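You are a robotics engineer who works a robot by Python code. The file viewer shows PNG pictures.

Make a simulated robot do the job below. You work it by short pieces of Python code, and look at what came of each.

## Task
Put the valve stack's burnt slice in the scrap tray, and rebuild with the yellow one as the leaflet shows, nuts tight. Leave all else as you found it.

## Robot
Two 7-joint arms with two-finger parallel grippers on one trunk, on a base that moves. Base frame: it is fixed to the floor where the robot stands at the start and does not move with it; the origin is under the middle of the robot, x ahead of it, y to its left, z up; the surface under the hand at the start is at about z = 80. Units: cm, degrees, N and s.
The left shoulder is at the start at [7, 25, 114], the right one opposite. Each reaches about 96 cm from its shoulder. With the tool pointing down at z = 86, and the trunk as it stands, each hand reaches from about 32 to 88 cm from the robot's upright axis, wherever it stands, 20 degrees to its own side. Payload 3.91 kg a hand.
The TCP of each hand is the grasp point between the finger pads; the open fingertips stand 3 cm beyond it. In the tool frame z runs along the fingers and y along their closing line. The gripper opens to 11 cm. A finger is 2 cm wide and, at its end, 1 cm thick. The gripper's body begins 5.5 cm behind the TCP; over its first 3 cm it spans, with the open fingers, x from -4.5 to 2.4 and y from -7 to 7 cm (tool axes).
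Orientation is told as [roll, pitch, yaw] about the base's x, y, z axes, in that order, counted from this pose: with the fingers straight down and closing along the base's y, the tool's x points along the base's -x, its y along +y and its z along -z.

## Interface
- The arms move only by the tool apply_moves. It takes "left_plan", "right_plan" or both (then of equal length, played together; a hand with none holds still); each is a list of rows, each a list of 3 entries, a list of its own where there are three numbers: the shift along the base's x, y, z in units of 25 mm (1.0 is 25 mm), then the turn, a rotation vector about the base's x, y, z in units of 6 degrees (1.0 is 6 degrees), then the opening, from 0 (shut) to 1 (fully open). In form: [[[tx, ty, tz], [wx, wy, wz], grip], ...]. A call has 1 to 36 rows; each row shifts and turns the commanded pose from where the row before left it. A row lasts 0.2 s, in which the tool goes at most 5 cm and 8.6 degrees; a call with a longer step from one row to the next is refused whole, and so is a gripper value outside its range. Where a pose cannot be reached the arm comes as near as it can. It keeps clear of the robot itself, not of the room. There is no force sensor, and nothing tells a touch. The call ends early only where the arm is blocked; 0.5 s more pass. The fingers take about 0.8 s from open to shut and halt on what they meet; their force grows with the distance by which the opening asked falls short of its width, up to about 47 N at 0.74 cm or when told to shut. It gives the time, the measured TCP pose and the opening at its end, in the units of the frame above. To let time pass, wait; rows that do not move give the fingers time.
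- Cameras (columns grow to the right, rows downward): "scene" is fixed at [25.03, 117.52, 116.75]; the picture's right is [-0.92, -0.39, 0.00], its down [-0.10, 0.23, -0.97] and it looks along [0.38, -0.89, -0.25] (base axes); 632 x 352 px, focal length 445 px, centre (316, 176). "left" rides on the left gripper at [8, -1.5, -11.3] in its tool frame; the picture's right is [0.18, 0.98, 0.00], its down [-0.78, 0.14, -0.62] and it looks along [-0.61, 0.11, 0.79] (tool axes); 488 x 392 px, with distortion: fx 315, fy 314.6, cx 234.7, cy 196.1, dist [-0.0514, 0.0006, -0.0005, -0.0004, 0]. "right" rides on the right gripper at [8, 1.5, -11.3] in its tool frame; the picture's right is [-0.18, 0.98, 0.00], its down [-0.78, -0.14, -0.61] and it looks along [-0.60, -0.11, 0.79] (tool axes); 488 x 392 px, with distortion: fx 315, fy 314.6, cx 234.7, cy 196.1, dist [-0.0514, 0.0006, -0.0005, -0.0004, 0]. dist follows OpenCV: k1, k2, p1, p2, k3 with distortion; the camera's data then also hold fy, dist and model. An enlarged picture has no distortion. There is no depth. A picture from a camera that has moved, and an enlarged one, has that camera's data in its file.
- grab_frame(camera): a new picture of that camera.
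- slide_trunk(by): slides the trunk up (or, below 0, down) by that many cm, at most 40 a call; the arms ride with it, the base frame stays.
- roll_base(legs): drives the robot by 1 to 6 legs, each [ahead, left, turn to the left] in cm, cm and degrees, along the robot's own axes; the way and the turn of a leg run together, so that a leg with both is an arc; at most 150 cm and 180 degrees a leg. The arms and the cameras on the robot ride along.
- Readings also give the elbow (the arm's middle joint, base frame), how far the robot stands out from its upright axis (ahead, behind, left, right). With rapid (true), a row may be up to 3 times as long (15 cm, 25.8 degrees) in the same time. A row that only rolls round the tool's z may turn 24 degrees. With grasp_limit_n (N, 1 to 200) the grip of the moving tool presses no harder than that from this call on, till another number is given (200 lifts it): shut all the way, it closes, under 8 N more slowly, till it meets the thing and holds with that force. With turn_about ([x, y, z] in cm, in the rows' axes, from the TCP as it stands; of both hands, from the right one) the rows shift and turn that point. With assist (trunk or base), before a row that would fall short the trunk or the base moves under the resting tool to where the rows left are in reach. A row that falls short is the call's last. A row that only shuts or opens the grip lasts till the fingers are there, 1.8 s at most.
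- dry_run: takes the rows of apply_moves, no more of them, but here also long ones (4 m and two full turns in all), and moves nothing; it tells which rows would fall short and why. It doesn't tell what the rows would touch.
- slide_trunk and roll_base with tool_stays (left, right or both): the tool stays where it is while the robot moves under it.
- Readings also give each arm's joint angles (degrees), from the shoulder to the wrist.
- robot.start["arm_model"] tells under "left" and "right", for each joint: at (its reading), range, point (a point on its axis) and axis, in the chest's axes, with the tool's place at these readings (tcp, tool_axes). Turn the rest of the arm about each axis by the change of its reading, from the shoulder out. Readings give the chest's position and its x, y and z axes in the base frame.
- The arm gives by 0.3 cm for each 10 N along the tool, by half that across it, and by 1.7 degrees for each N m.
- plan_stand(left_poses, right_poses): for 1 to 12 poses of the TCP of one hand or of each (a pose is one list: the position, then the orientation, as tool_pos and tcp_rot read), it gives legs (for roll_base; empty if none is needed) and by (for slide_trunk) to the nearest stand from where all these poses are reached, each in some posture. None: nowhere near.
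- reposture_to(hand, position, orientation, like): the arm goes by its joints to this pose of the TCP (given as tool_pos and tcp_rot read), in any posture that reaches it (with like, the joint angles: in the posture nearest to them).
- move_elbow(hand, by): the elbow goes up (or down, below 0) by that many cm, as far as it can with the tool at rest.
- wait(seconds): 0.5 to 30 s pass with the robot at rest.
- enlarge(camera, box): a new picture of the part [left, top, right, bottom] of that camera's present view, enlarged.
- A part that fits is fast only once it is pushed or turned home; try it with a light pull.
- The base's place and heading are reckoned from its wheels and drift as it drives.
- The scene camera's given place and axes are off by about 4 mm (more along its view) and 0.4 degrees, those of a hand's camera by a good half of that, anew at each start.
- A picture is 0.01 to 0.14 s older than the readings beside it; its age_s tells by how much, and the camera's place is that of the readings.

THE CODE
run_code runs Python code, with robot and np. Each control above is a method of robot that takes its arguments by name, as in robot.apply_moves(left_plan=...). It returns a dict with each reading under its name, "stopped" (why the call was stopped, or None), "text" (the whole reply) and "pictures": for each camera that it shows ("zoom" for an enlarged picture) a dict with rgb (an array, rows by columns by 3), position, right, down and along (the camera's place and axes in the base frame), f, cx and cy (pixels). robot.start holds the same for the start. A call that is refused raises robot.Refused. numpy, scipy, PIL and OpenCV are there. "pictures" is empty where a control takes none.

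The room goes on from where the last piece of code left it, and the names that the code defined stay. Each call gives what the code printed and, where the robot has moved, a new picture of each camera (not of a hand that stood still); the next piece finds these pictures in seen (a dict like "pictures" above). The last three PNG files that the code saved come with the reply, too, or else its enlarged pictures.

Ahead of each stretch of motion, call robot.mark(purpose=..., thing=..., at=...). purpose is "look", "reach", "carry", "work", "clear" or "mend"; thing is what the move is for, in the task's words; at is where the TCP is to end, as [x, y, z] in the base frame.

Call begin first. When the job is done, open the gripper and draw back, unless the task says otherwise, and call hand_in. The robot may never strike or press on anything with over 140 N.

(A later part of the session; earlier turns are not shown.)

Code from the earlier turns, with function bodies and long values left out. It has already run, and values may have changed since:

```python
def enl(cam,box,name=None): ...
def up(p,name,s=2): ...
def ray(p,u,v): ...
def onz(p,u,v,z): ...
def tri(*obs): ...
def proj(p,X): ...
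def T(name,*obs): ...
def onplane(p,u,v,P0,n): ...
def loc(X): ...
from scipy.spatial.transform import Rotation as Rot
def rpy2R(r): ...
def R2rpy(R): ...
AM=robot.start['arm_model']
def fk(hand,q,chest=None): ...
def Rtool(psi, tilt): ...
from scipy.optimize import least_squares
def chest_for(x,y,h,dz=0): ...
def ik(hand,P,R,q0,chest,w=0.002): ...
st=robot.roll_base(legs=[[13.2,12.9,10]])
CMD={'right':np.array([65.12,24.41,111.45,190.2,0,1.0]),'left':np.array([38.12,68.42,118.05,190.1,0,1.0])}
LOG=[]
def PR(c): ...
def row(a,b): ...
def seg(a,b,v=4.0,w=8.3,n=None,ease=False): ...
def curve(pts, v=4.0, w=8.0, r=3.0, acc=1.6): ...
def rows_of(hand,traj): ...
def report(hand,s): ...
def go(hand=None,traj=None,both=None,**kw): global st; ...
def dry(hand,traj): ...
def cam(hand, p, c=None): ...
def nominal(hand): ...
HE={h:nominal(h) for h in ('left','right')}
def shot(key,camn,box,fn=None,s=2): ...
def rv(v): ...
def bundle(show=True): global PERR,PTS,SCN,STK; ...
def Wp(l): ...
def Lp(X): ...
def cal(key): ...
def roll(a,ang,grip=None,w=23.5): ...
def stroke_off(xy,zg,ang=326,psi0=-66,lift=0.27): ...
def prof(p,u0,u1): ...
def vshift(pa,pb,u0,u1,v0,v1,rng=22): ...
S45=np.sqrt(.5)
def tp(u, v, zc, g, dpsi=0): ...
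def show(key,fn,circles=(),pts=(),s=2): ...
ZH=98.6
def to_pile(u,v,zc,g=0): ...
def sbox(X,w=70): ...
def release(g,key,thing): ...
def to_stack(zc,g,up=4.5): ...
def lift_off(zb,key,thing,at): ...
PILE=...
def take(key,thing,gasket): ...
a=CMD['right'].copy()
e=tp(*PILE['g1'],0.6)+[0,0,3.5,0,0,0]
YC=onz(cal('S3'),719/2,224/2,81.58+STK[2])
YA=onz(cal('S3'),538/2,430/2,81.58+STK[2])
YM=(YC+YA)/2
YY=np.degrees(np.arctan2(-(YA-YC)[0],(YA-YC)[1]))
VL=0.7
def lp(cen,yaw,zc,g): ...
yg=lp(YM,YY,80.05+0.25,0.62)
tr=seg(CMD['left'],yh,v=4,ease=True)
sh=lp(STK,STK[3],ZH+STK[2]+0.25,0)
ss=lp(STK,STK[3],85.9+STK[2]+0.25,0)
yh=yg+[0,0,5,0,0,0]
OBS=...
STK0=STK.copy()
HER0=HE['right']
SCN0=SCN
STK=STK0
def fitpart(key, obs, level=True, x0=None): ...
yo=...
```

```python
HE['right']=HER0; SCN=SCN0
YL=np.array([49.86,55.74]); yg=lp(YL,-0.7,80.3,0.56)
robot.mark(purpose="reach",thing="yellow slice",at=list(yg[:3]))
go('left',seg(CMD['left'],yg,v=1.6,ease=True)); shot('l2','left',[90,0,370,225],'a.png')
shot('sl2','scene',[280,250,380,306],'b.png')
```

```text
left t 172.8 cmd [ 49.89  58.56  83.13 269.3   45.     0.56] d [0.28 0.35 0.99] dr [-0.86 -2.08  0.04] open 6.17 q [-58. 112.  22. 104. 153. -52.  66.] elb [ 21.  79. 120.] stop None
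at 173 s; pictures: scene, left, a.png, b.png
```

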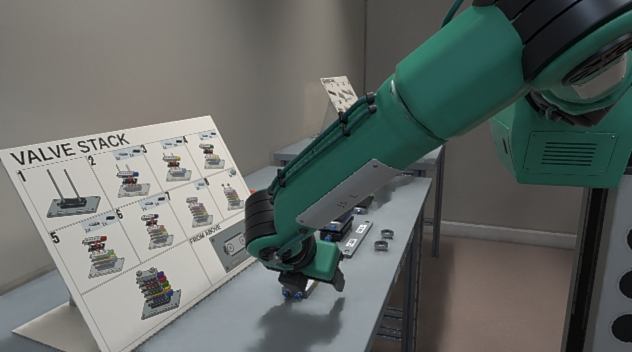

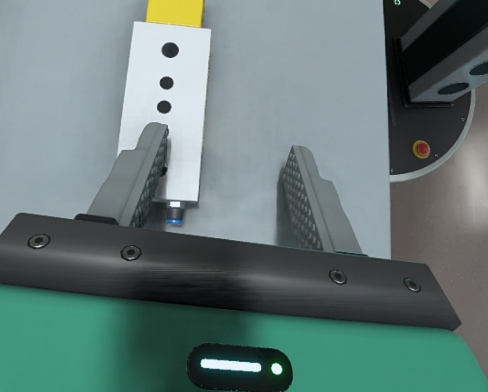

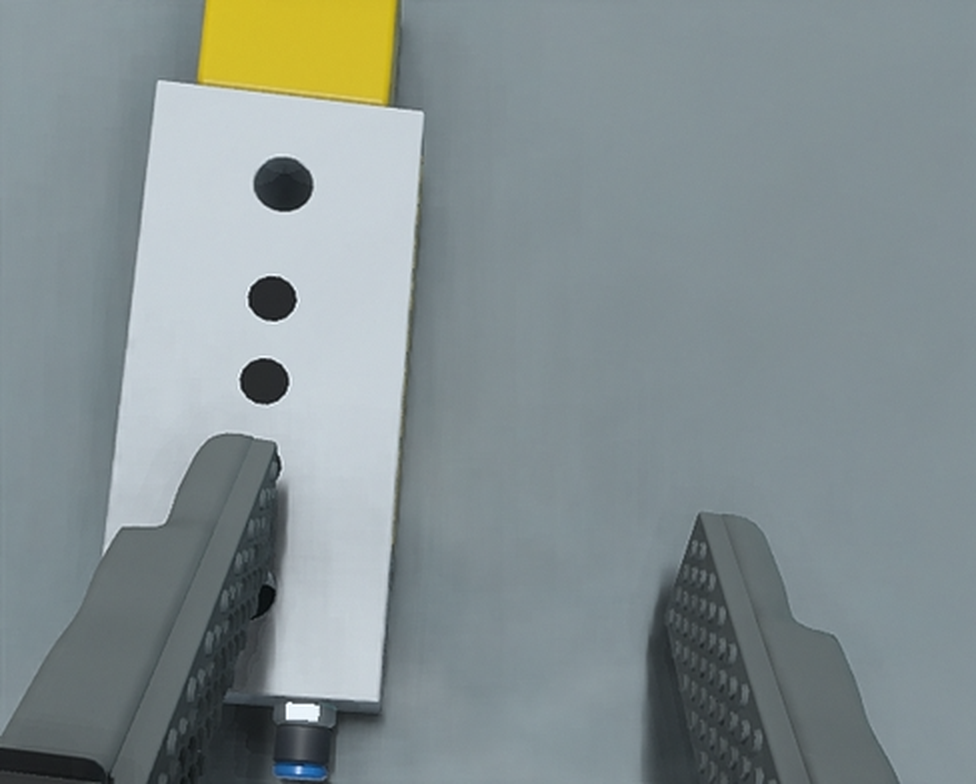

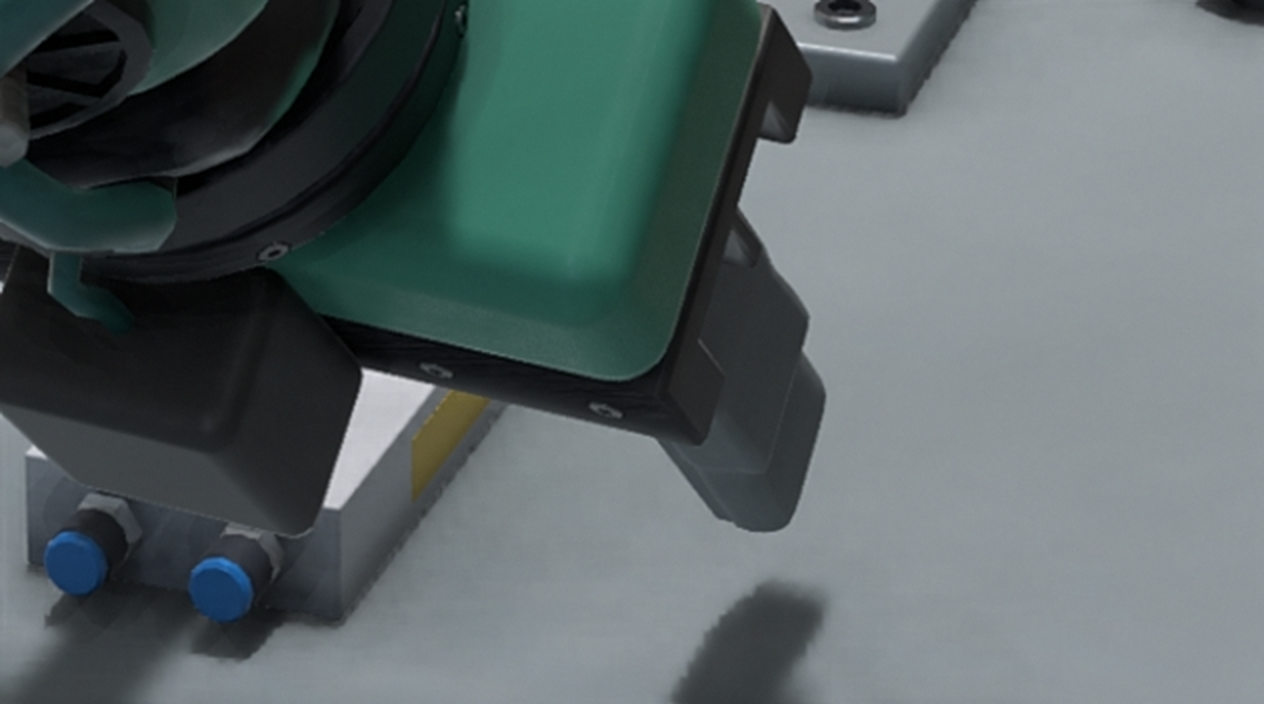

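```python
c=cal('sl2'); p_new=onz(c,340/2,509/2,81.67); p_old=onz(cal('S3'),640/2,517/2,81.67); print(p_old,p_new,p_new-p_old, onz(c,27/2,456/2,81.67))
dY=(p_new-p_old)[:2]
yg2=lp(YL+dY,-0.7,80.3,0.68)
robot.mark(purpose="mend",thing="yellow slice",at=list(yg2[:3]+[0,0,3.5]))
a=CMD['left'].copy()
t1=seg(a,a+[0,0,2.4,0,0,0],n=2)
go('left',t1+curve([t1[-1],a+[0,0,3.8,0,0,0.06],yg2+[0,0,3.5,0,0,0]],v=2,r=1))
shot('l3','left',[90,0,370,225],'a.png'); shot('sl3','scene',[250,250,350,306],'b.png')
```

```text
[47.32 61.2  81.67] [51.27 59.44 81.67] [ 3.95 -1.75  0.  ] [55.59 59.71 81.67]
left t 174.5 cmd [ 53.85  56.81  86.63 269.3   45.     0.68] d [-0.02  0.31 -0.08] dr [0.   0.14 0.26] open 7.52 q [-58. 117.  25. 102. 156. -53.  71.] elb [ 25.  78. 122.] stop None
at 174 s; pictures: scene, left, a.png, b.png
```

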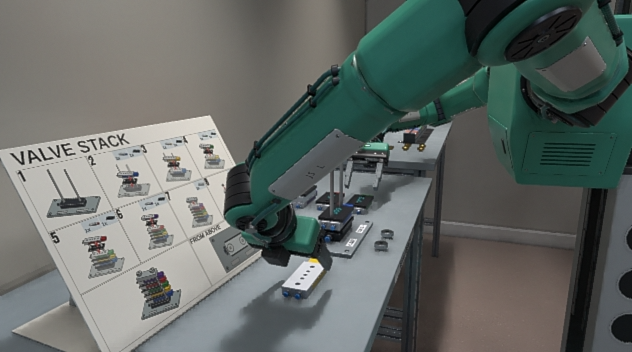

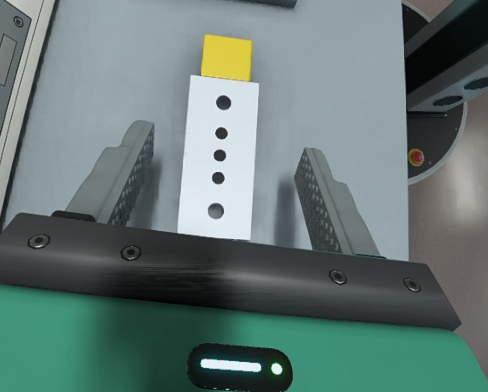

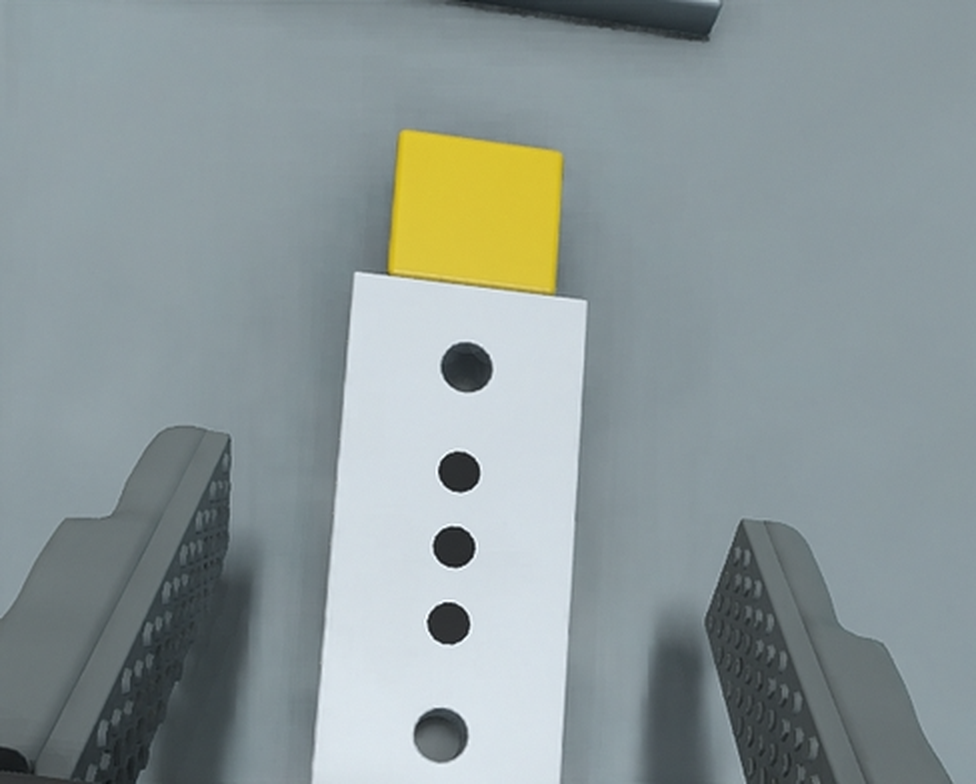

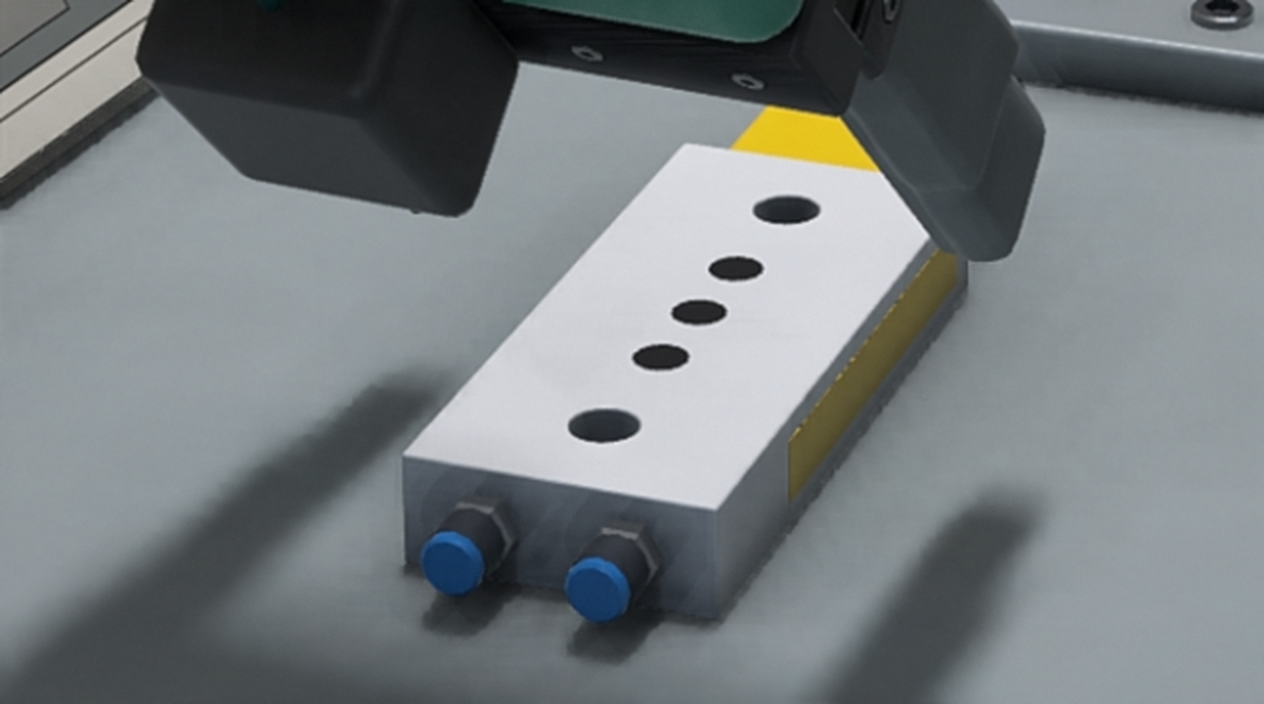

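```python
HW,HLn=2.18,4.97
x,r=fitpart('l3',[((0,-3.4,0),467,367),((0,3.4,0),440,735),((HW,-HLn,0),354,271),((-HW,-HLn,0),587,300),((0,0,0),454,547)]);print(x,r)
a_=onz(cal('sl3'),787/2,209/2,81.67);b_=onz(cal('sl3'),604/2,425/2,81.67);print((a_+b_)/2,np.degrees(np.arctan2(-(b_-a_)[0],(b_-a_)[1])))
YL=x[:2].copy();YYL=x[3]
yg=lp(YL,YYL,80.32,0.64)
robot.mark(purpose="reach",thing="yellow slice",at=list(yg[:3]))
tr=seg(CMD['left'],yg,v=1.2,ease=True)
for t in tr: t[5]=0.64
dry('left',tr)
go('left',tr); shot('l4','left',[90,0,370,225],'a.png');shot('sl4','scene',[250,250,350,306],'b.png')
```

```text
[54.09 54.24 81.68  2.82 -0.   -0.  ] [-0.5 -0.4  0.3  0.1  0.1  0.3  0.4  0.2 -0.3 -0.2]
[53.73 54.56 81.67] 2.872883080502034
4 every row is in reach
left t 175.8 cmd [ 53.95  57.06  83.15 272.82  45.     0.64] d [ 0.01  0.49 -0.04] dr [ 0.2  -0.06  0.05] open 6.98 q [-64. 117.  26. 101. 157. -48.  69.] elb [ 26.  78. 121.] stop None
at 176 s; pictures: scene, left, a.png, b.png
```

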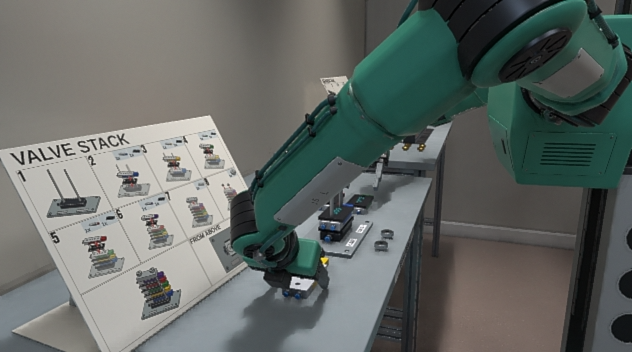

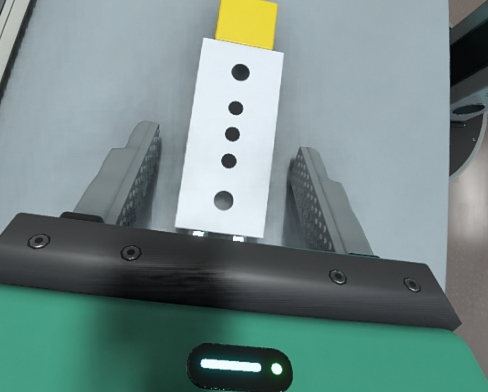

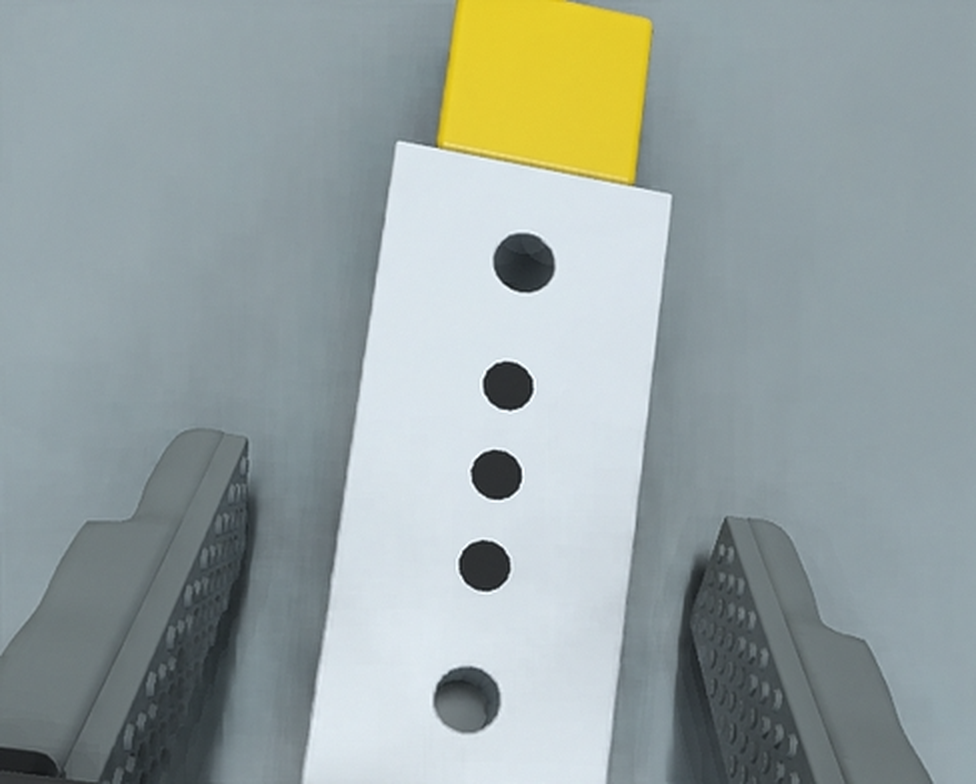

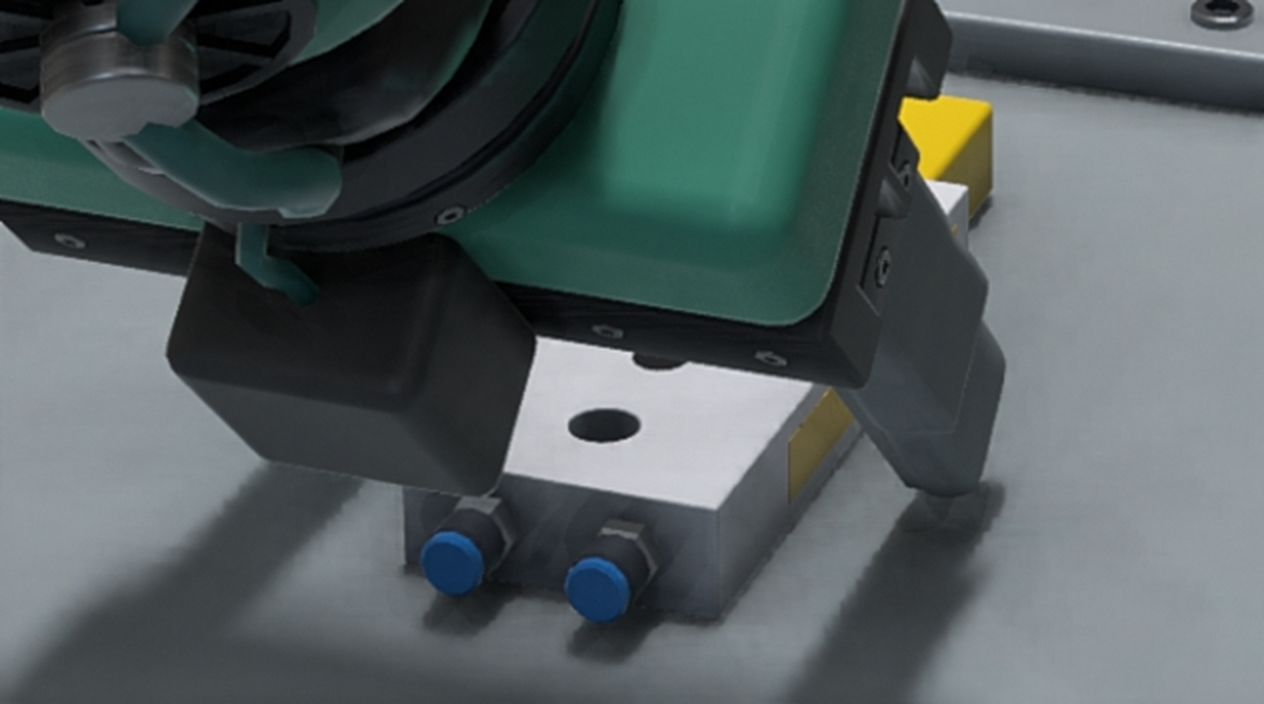

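```python
x,r=fitpart('l4',[((0,-3.4,0),524,262),((0,3.4,0),467,699),((HW,-HLn,0),397,141),((-HW,-HLn,0),672,195),((0,0,0),496,474)]);print(x,r)
OFFL=np.array([0.36,-0.34,0.0])
a=CMD['left'].copy();a[5]=0
sh=lp(STK[:2]+OFFL[:2],STK[3],ZH+0.1+STK[2]+0.25,0); ss=lp(STK[:2]+OFFL[:2],STK[3],85.87+STK[2]+0.25,0)
trc=curve([a,a+[0,0,8,0,0,0],sh+[-1,12,1.5,0,0,0],sh+[0,3,1,0,0,0],sh],v=3.8,r=[4,4,1.5])
tri_=seg(sh,ss,v=1.2)
dry('left',trc+tri_)
q=np.array(st['left_joint angles'])
for cc in (trc+tri_)[::2]+[ss]:
    q,er=ik('left',*PR(cc),q,st);print(cc[:3],q.round(0),round(er,2),fk('left',q,st)[2][3].round(0))
# range of elbow swivel that is open at the seat pose
for j2 in (120,125,130,135,140,144):
    rg=np.array(AM['left']['range']);P,R=PR(ss)
    f=lambda q:np.r_[fk('left',q,st)[0]-P,Rot.from_matrix(fk('left',q,st)[1]@R.T).as_rotvec()*30,q[1]-j2]
    s=least_squares(f,q);print(s.x.round(0),round(np.linalg.norm(s.fun),2))
```

```text
[54.04 54.18 81.58  2.8   0.    0.  ] [ 0.1  0.3 -0.1 -0.3 -0.1 -0.3 -0.1 -0.1  0.3  0.4]
23 every row is in reach
[53.95 57.06 83.9 ] [-63. 118.  26. 101. 158. -49.  70.] 0.0 [ 26.  78. 121.]
[53.99 56.79 89.67] [-53. 116.  24. 104. 155. -53.  76.] 0.0 [ 24.  78. 124.]
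[54.51 53.14 95.94] [-44. 118.  23. 109. 156. -53.  84.] 0.0 [ 23.  77. 127.]
[ 55.18  48.37 101.51] [-39. 122.  25. 114. 159. -51.  92.] 0.0 [ 24.  75. 130.]
[ 55.99  41.44 103.06] [-41. 129.  31. 117. 162. -43.  97.] 0.0 [ 27.  73. 133.]
[ 56.37  35.78 102.11] [-46. 135.  36. 120. 162. -36. 101.] 0.0 [ 31.  71. 133.]
[ 56.37  35.07 100.7 ] [-48. 136.  37. 120. 162. -34. 101.] 0.0 [ 32.  71. 133.]
[56.37 35.07 98.37] [-51. 136.  36. 120. 161. -31.  99.] 0.0 [ 33.  71. 132.]
[56.37 35.07 96.04] [-54. 136.  36. 120. 160. -29.  98.] 0.0 [ 34.  71. 130.]
[56.37 35.07 93.71] [-58. 137.  36. 119. 159. -27.  96.] 0.0 [ 35.  71. 129.]
[56.37 35.07 91.37] [-61. 137.  37. 118. 159. -26.  94.] 0.0 [ 36.  71. 127.]
[56.37 35.07 89.04] [-64. 138.  36. 117. 159. -24.  92.] 0.0 [ 37.  71. 126.]
[56.37 35.07 89.04] [-64. 138.  36. 117. 159. -24.  92.] 0.0 [ 37.  71. 126.]
[-106.  121.   90.  119.  110.  -47.  129.] 1.73
[-89. 125.  70. 117. 119. -39. 124.] 0.0
[-75. 130.  52. 117. 134. -30. 113.] 0.0
[-67. 135.  41. 117. 150. -26. 100.] 0.0
[-62. 140.  33. 117. 168. -23.  85.] 0.0
[-59. 144.  28. 117. 182. -23.  72.] 0.0
at 176 s; pictures: scene
```

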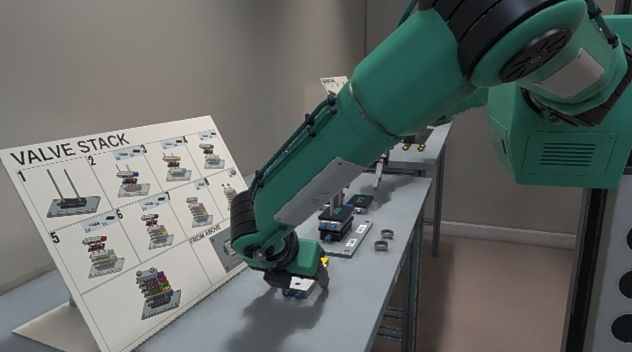

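```python
robot.mark(purpose="carry",thing="yellow slice",at=list(ss[:3]))
go('left',[a]); w=st['left_opening']; assert 4.15<w<4.5
shot('l5','left',[90,0,370,225],'c.png')
go('left',trc)
shot('l6','left',[90,0,370,225],'a.png'); shot('sl6','scene',[295,125,385,175],'b.png')
```

```text
left t 176.8 cmd [ 53.95  57.06  83.15 272.82  45.     0.  ] d [ 0.02  0.45 -0.08] dr [-0.    0.07  0.21] open 4.31 q [-64. 117.  26. 101. 157. -48.  69.] elb [ 26.  78. 121.] stop None
left t 180.4 cmd [ 56.37  35.07 101.87 273.68  45.     0.  ] d [ 0.06  0.3  -0.02] dr [ 0.09  0.15 -0.13] open 4.31 q [-51. 131.  44. 120. 151. -37. 111.] elb [ 31.  73. 130.] stop None
at 180 s; pictures: scene, left, c.png, a.png, b.png
```

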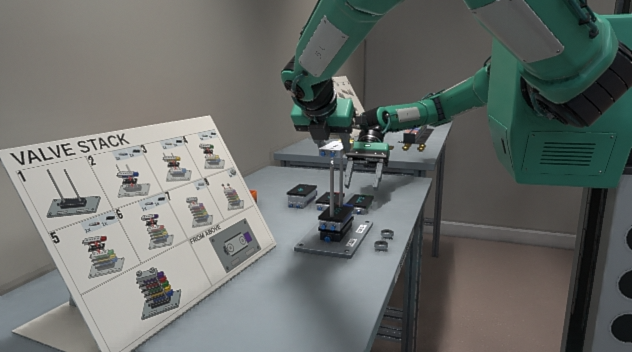

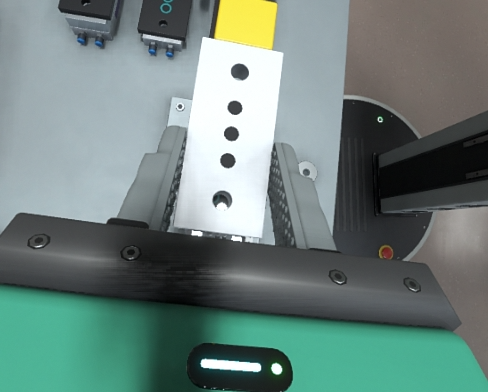

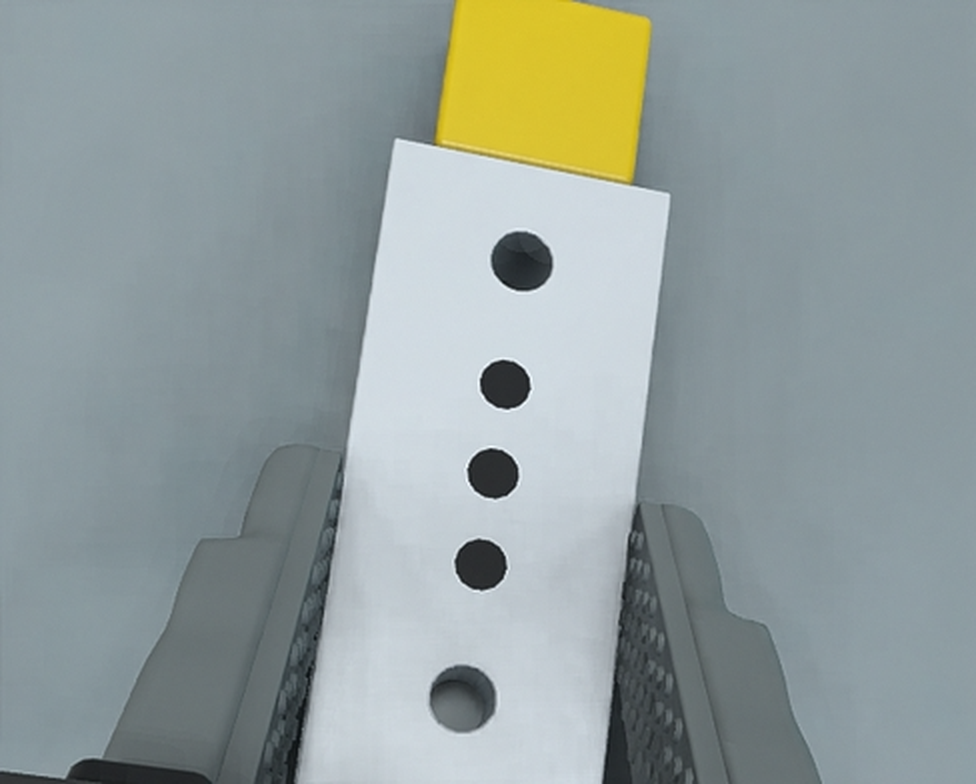

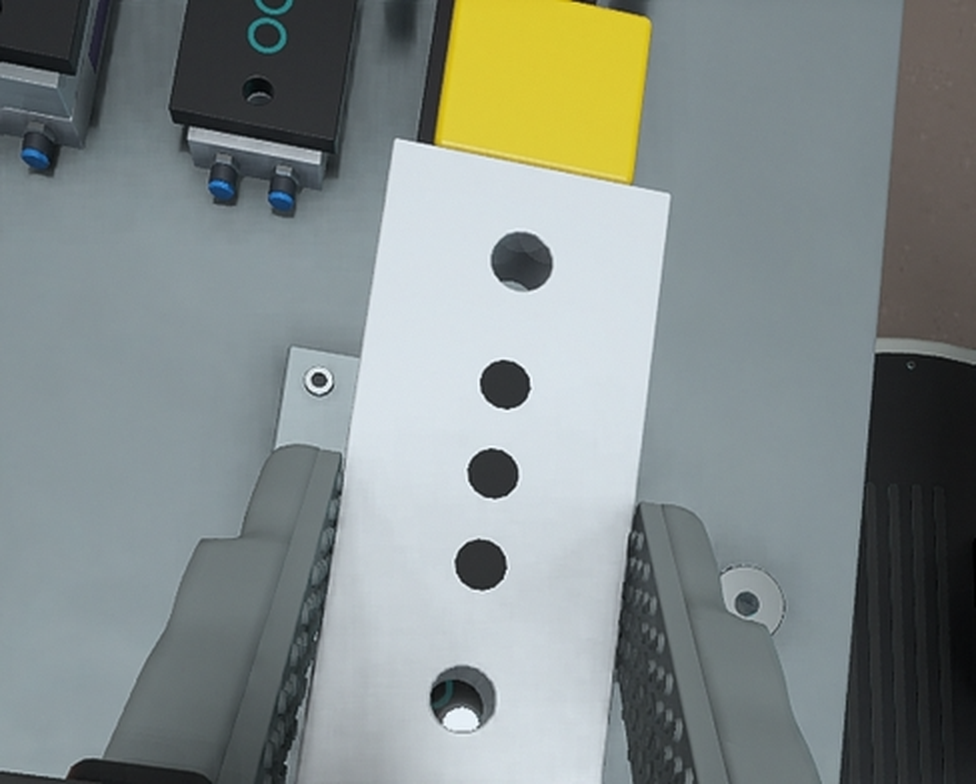

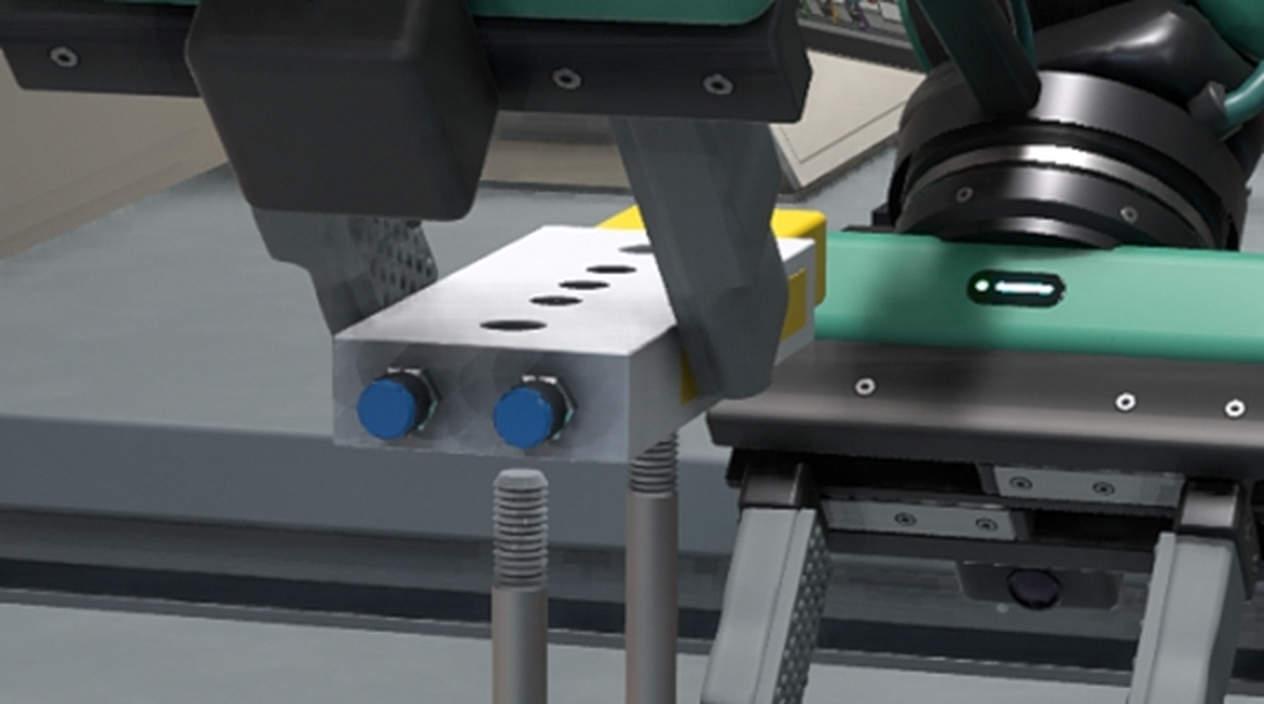

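```python
shot('l6z','left',[192,175,254,225],'a.png')
shot('sl6z','scene',[308,135,358,163],'b.png')
x,r=fitpart('l6',[((0,-3.4,0),522,261),((0,3.4,0),463,698),((HW,-HLn,0),395,139),((-HW,-HLn,0),670,194),((0,0,0),493,473)]);print(x,r)
print(onz(cal('l6'),319/2,380/2,81.2),Wp(PTS['b+-']))
```

```text
[ 56.55  32.19 100.32   3.48   0.     0.  ] [-0.2  0.  -0.1 -0.3 -0.2 -0.1  0.2  0.1  0.2  0.3]
[61.78 23.89 81.2 ] [61.55 24.15 81.19]
at 180 s; pictures: a.png, b.png
```

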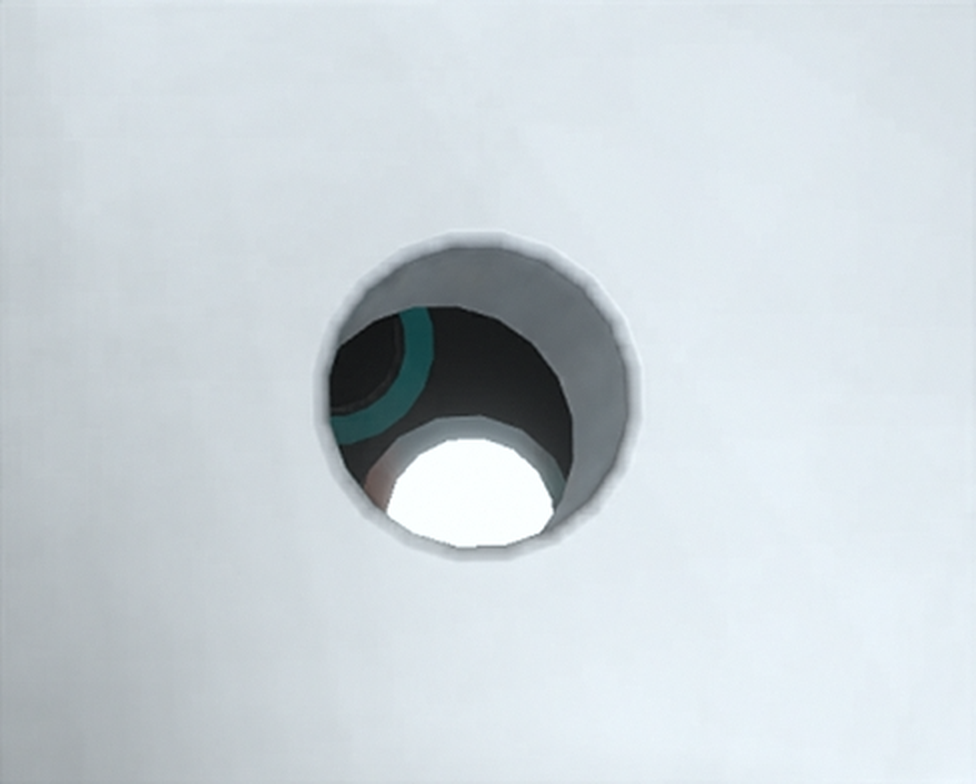

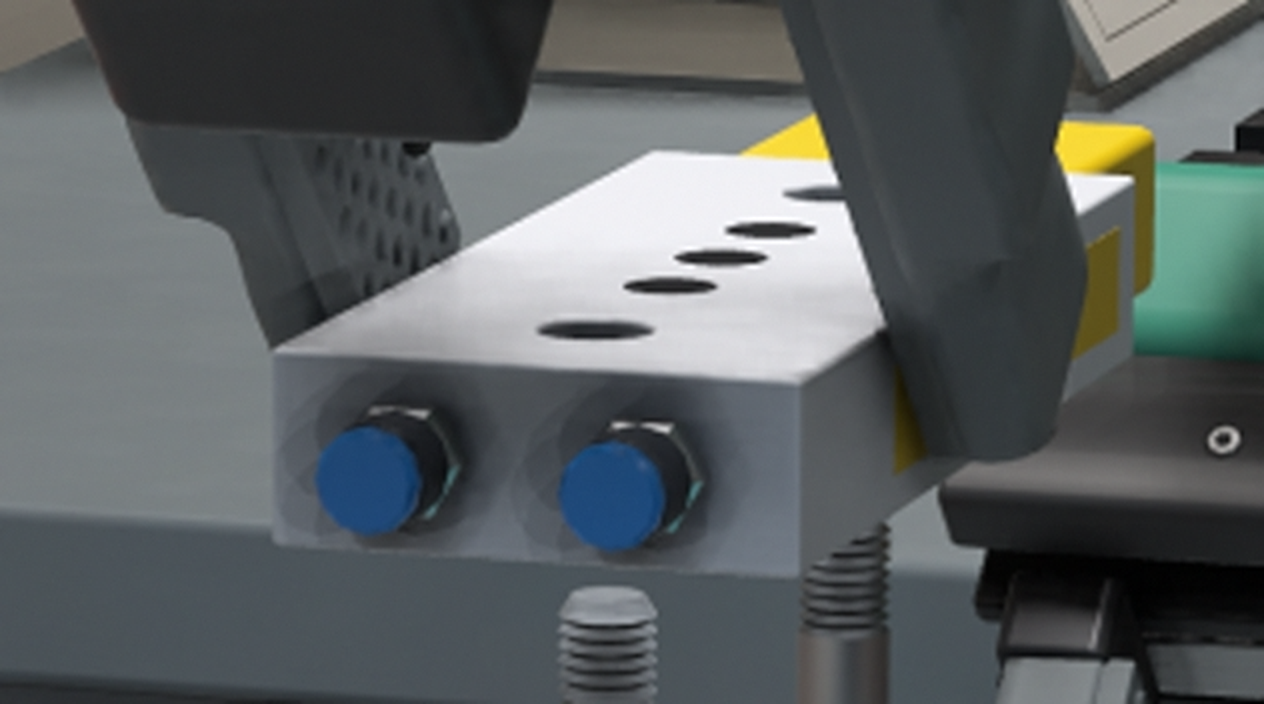

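```python
def scene_off(key,pts):
    # pts: (v along the part, u, v pixels) of points on the part's top centre line; gives sideways offsets and heights
    c=cal(key);out=[]
    for vv,u,v in pts:
        X=Wp([0,vv,0]); d=X-c['position'];d[2]=0;d/=np.linalg.norm(d)
        Y=onplane(c,u/2,v/2,X,d); n=np.array([-d[1],d[0],0]); out.append((vv,round((Y-X)@n,3),round(Y[2],2)))
    return out,Lp(STK[:3]+n)
print(scene_off('sl6z',[(3.4,609,597),(-3.4,845,640)]))
print(scene_off('sl6z',[(3.4,595,329),(1.4,670,285),(0,721,257),(-1.4,770,230)]))
c=cal('l6z');hA=onz(c,478/2,396/2,100.32);rA=onz(c,470/2,520/2,100.32-2.1);print(hA,rA,rv([0,0,STK[3]]).T@(rA-hA))
```

```text
([(3.4, np.float64(0.007), np.float64(98.21)), (-3.4, np.float64(-0.009), np.float64(96.48))], array([0.96, 0.28, 0.  ]))
([(3.4, np.float64(0.124), np.float64(100.39)), (1.4, np.float64(0.11), np.float64(100.41)), (0, np.float64(0.098), np.float64(100.4)), (-1.4, np.float64(0.092), np.float64(100.39))], array([0.96, 0.28, 0.  ]))
[ 56.35  35.59 100.32] [56.15 35.78 98.22] [-0.19  0.21 -2.1 ]
at 180 s; pictures: none, as the robot has not moved
```

```python
def shift(hand,du,dv,dz,dpsi=0):
    a=CMD[hand].copy();a[:3]+=rv([0,0,STK[3]])@np.array([du,dv,dz]);a[3]+=dpsi;return a
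go('left',seg(CMD['left'],shift('left',-0.18,0.20,-0.35,0.22),n=2))
shot('l7z','left',[192,175,254,225],'a.png')
shot('sl7z','scene',[308,135,358,163],'b.png')
```

```text
left t 181.1 cmd [ 56.17  35.26 101.52 273.9   45.     0.  ] d [ 0.19  0.47 -0.15] dr [ 0.09  0.15 -0.25] open 4.31 q [-52. 131.  44. 121. 151. -37. 111.] elb [ 31.  73. 130.] stop None
at 181 s; pictures: scene, left, a.png, b.png
```

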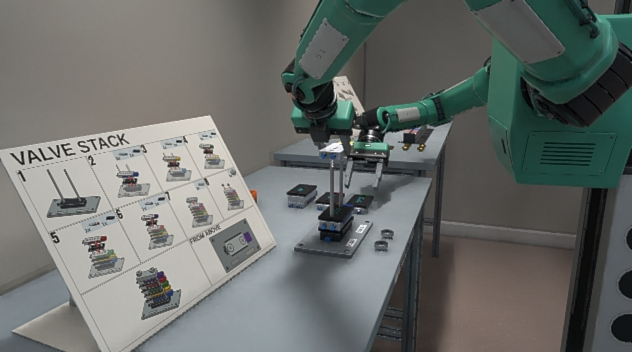

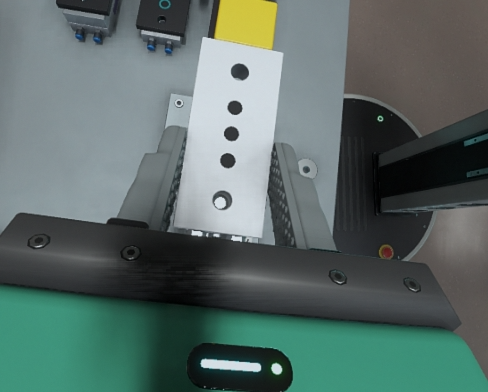

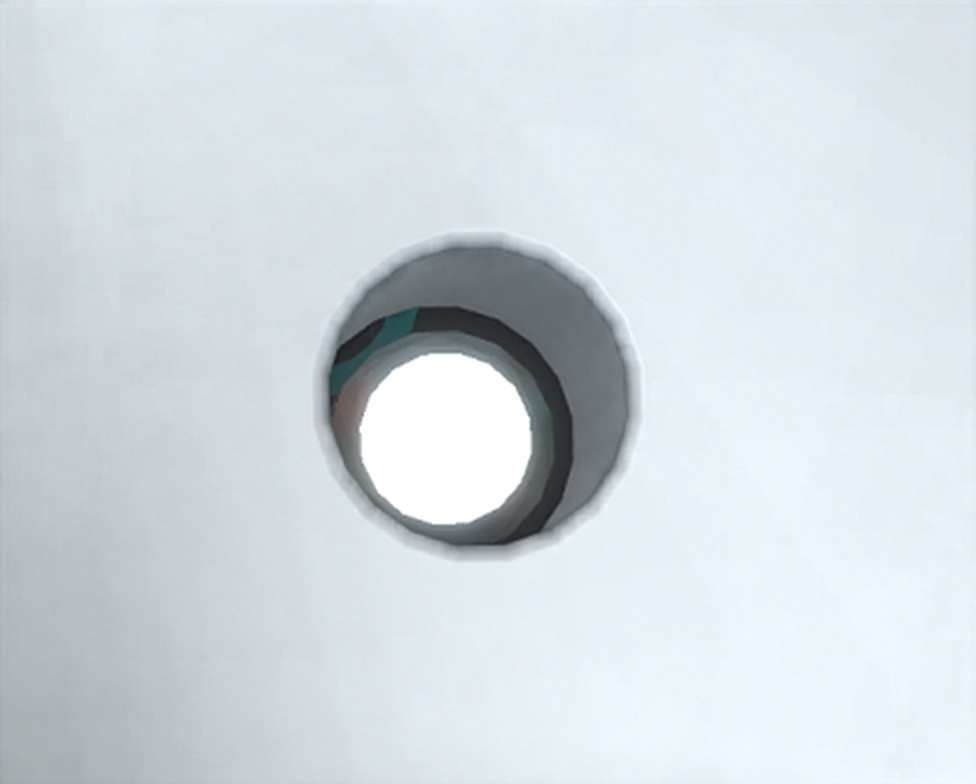

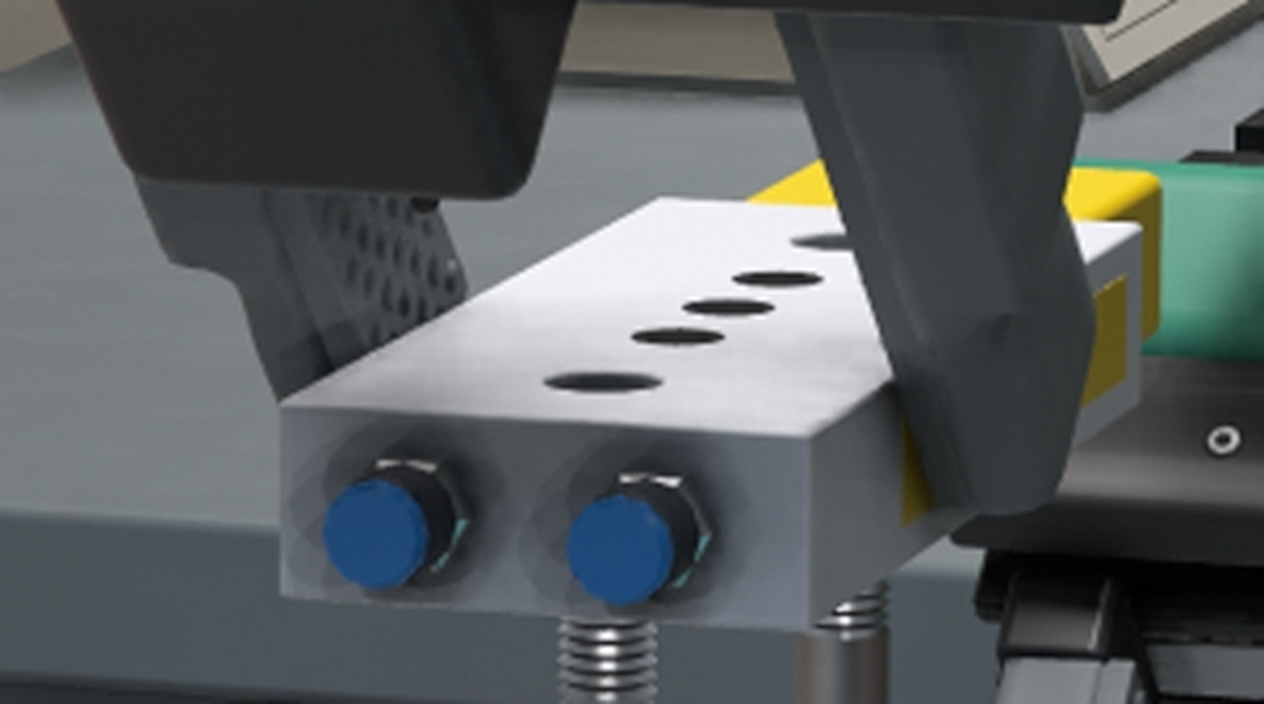

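```python
go('left',seg(CMD['left'],shift('left',-0.04,0.0,-0.9),n=3))
shot('l8','left',[90,0,370,225],'a.png')
shot('sl8z','scene',[308,140,358,168],'b.png')
```

```text
left t 182.2 cmd [ 56.13  35.26 100.62 273.9   45.     0.  ] d [ 0.12  0.38 -0.16] dr [ 0.09  0.15 -0.35] open 4.31 q [-53. 131.  44. 121. 150. -36. 110.] elb [ 31.  73. 130.] stop None
at 182 s; pictures: scene, left, a.png, b.png
```

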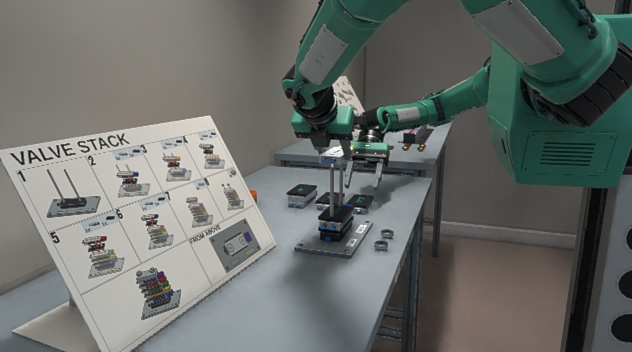

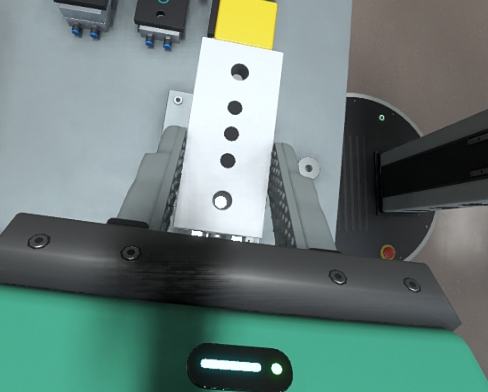

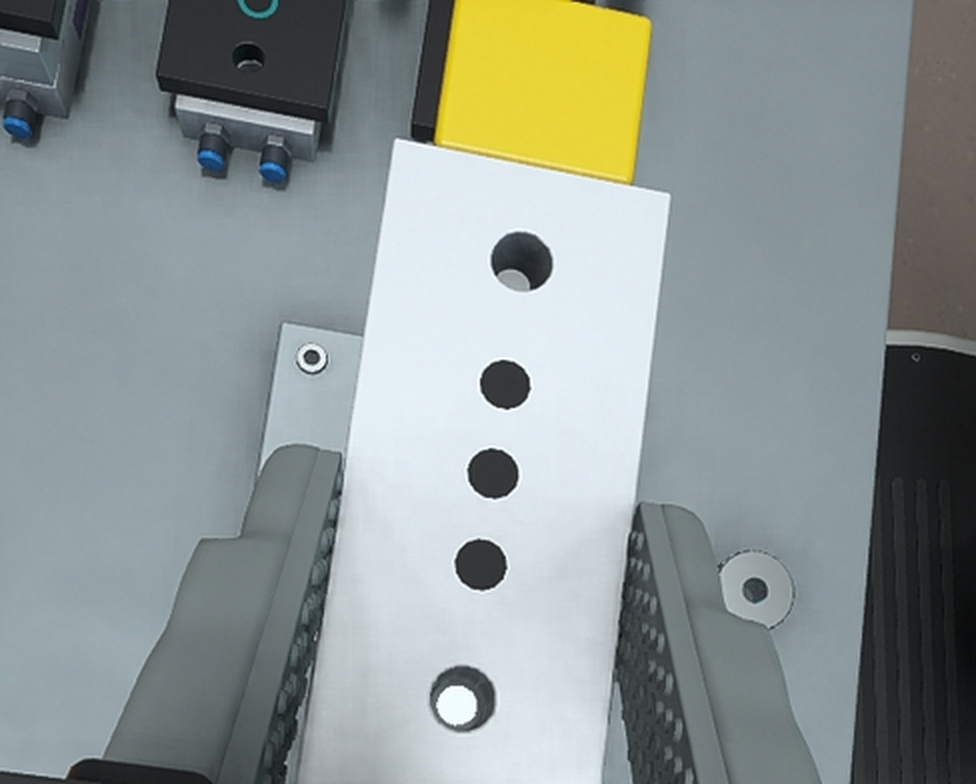

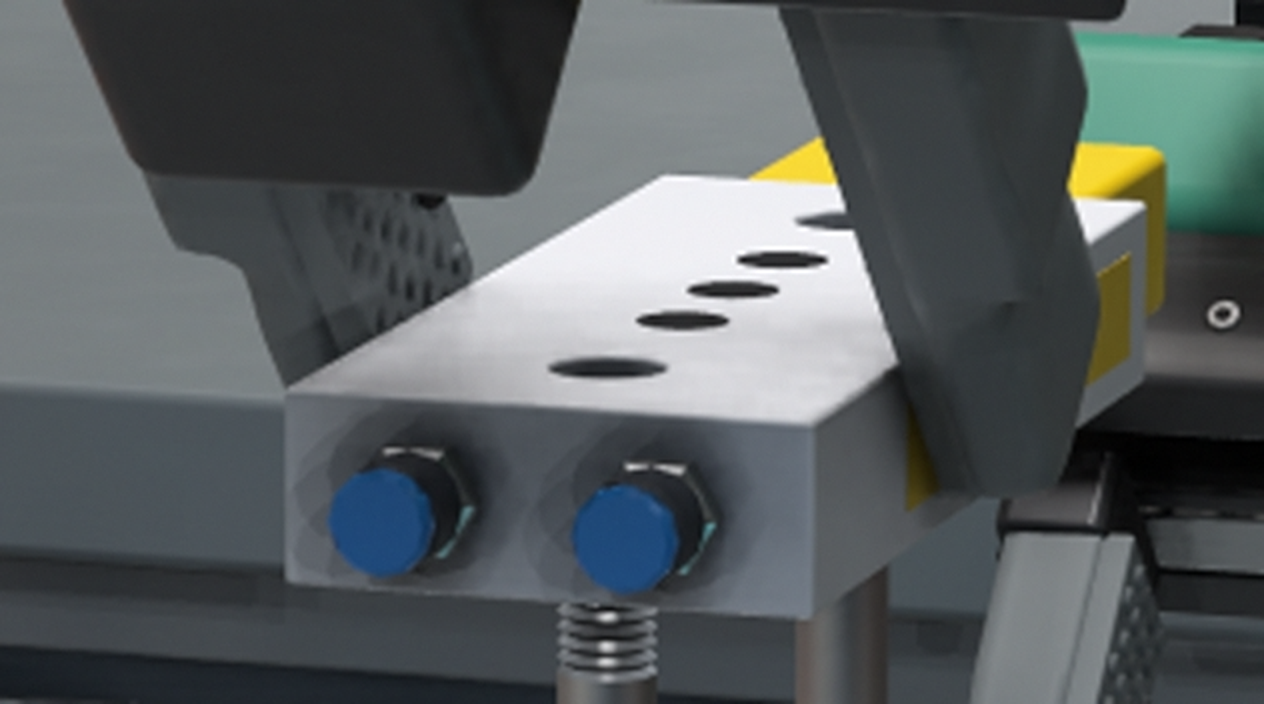

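```python
go('left',seg(CMD['left'],shift('left',0,0,-4),v=1.2))
assert abs(LOG[-1][2][2])<0.45
go('left',seg(CMD['left'],shift('left',0,0,-4),v=1.3))
assert abs(LOG[-1][2][2])<0.45
go('left',seg(CMD['left'],shift('left',0,0,-3.62),v=1.2,ease=True))
shot('l9','left',[90,0,370,225],'a.png')
shot('sl9','scene',[295,195,385,245],'b.png')
```

```text
left t 183.3 cmd [ 56.13  35.26  96.62 273.9   45.     0.  ] d [ 0.08  0.3  -0.13] dr [ 0.19  0.16 -0.05] open 4.31 q [-57. 132.  42. 121. 149. -32. 108.] elb [ 33.  73. 128.] stop None
left t 184.5 cmd [ 56.13  35.26  92.62 273.9   45.     0.  ] d [ 0.16  0.4  -0.05] dr [0.09 0.15 0.15] open 4.31 q [-62. 132.  42. 119. 147. -29. 105.] elb [ 34.  73. 126.] stop None
left t 185.9 cmd [ 56.13  35.26  89.   273.9   45.     0.  ] d [0.07 0.5  0.11] dr [0.19 0.16 0.05] open 4.31 q [-66. 134.  40. 118. 149. -26. 101.] elb [ 36.  72. 124.] stop None
at 186 s; pictures: scene, left, a.png, b.png
```

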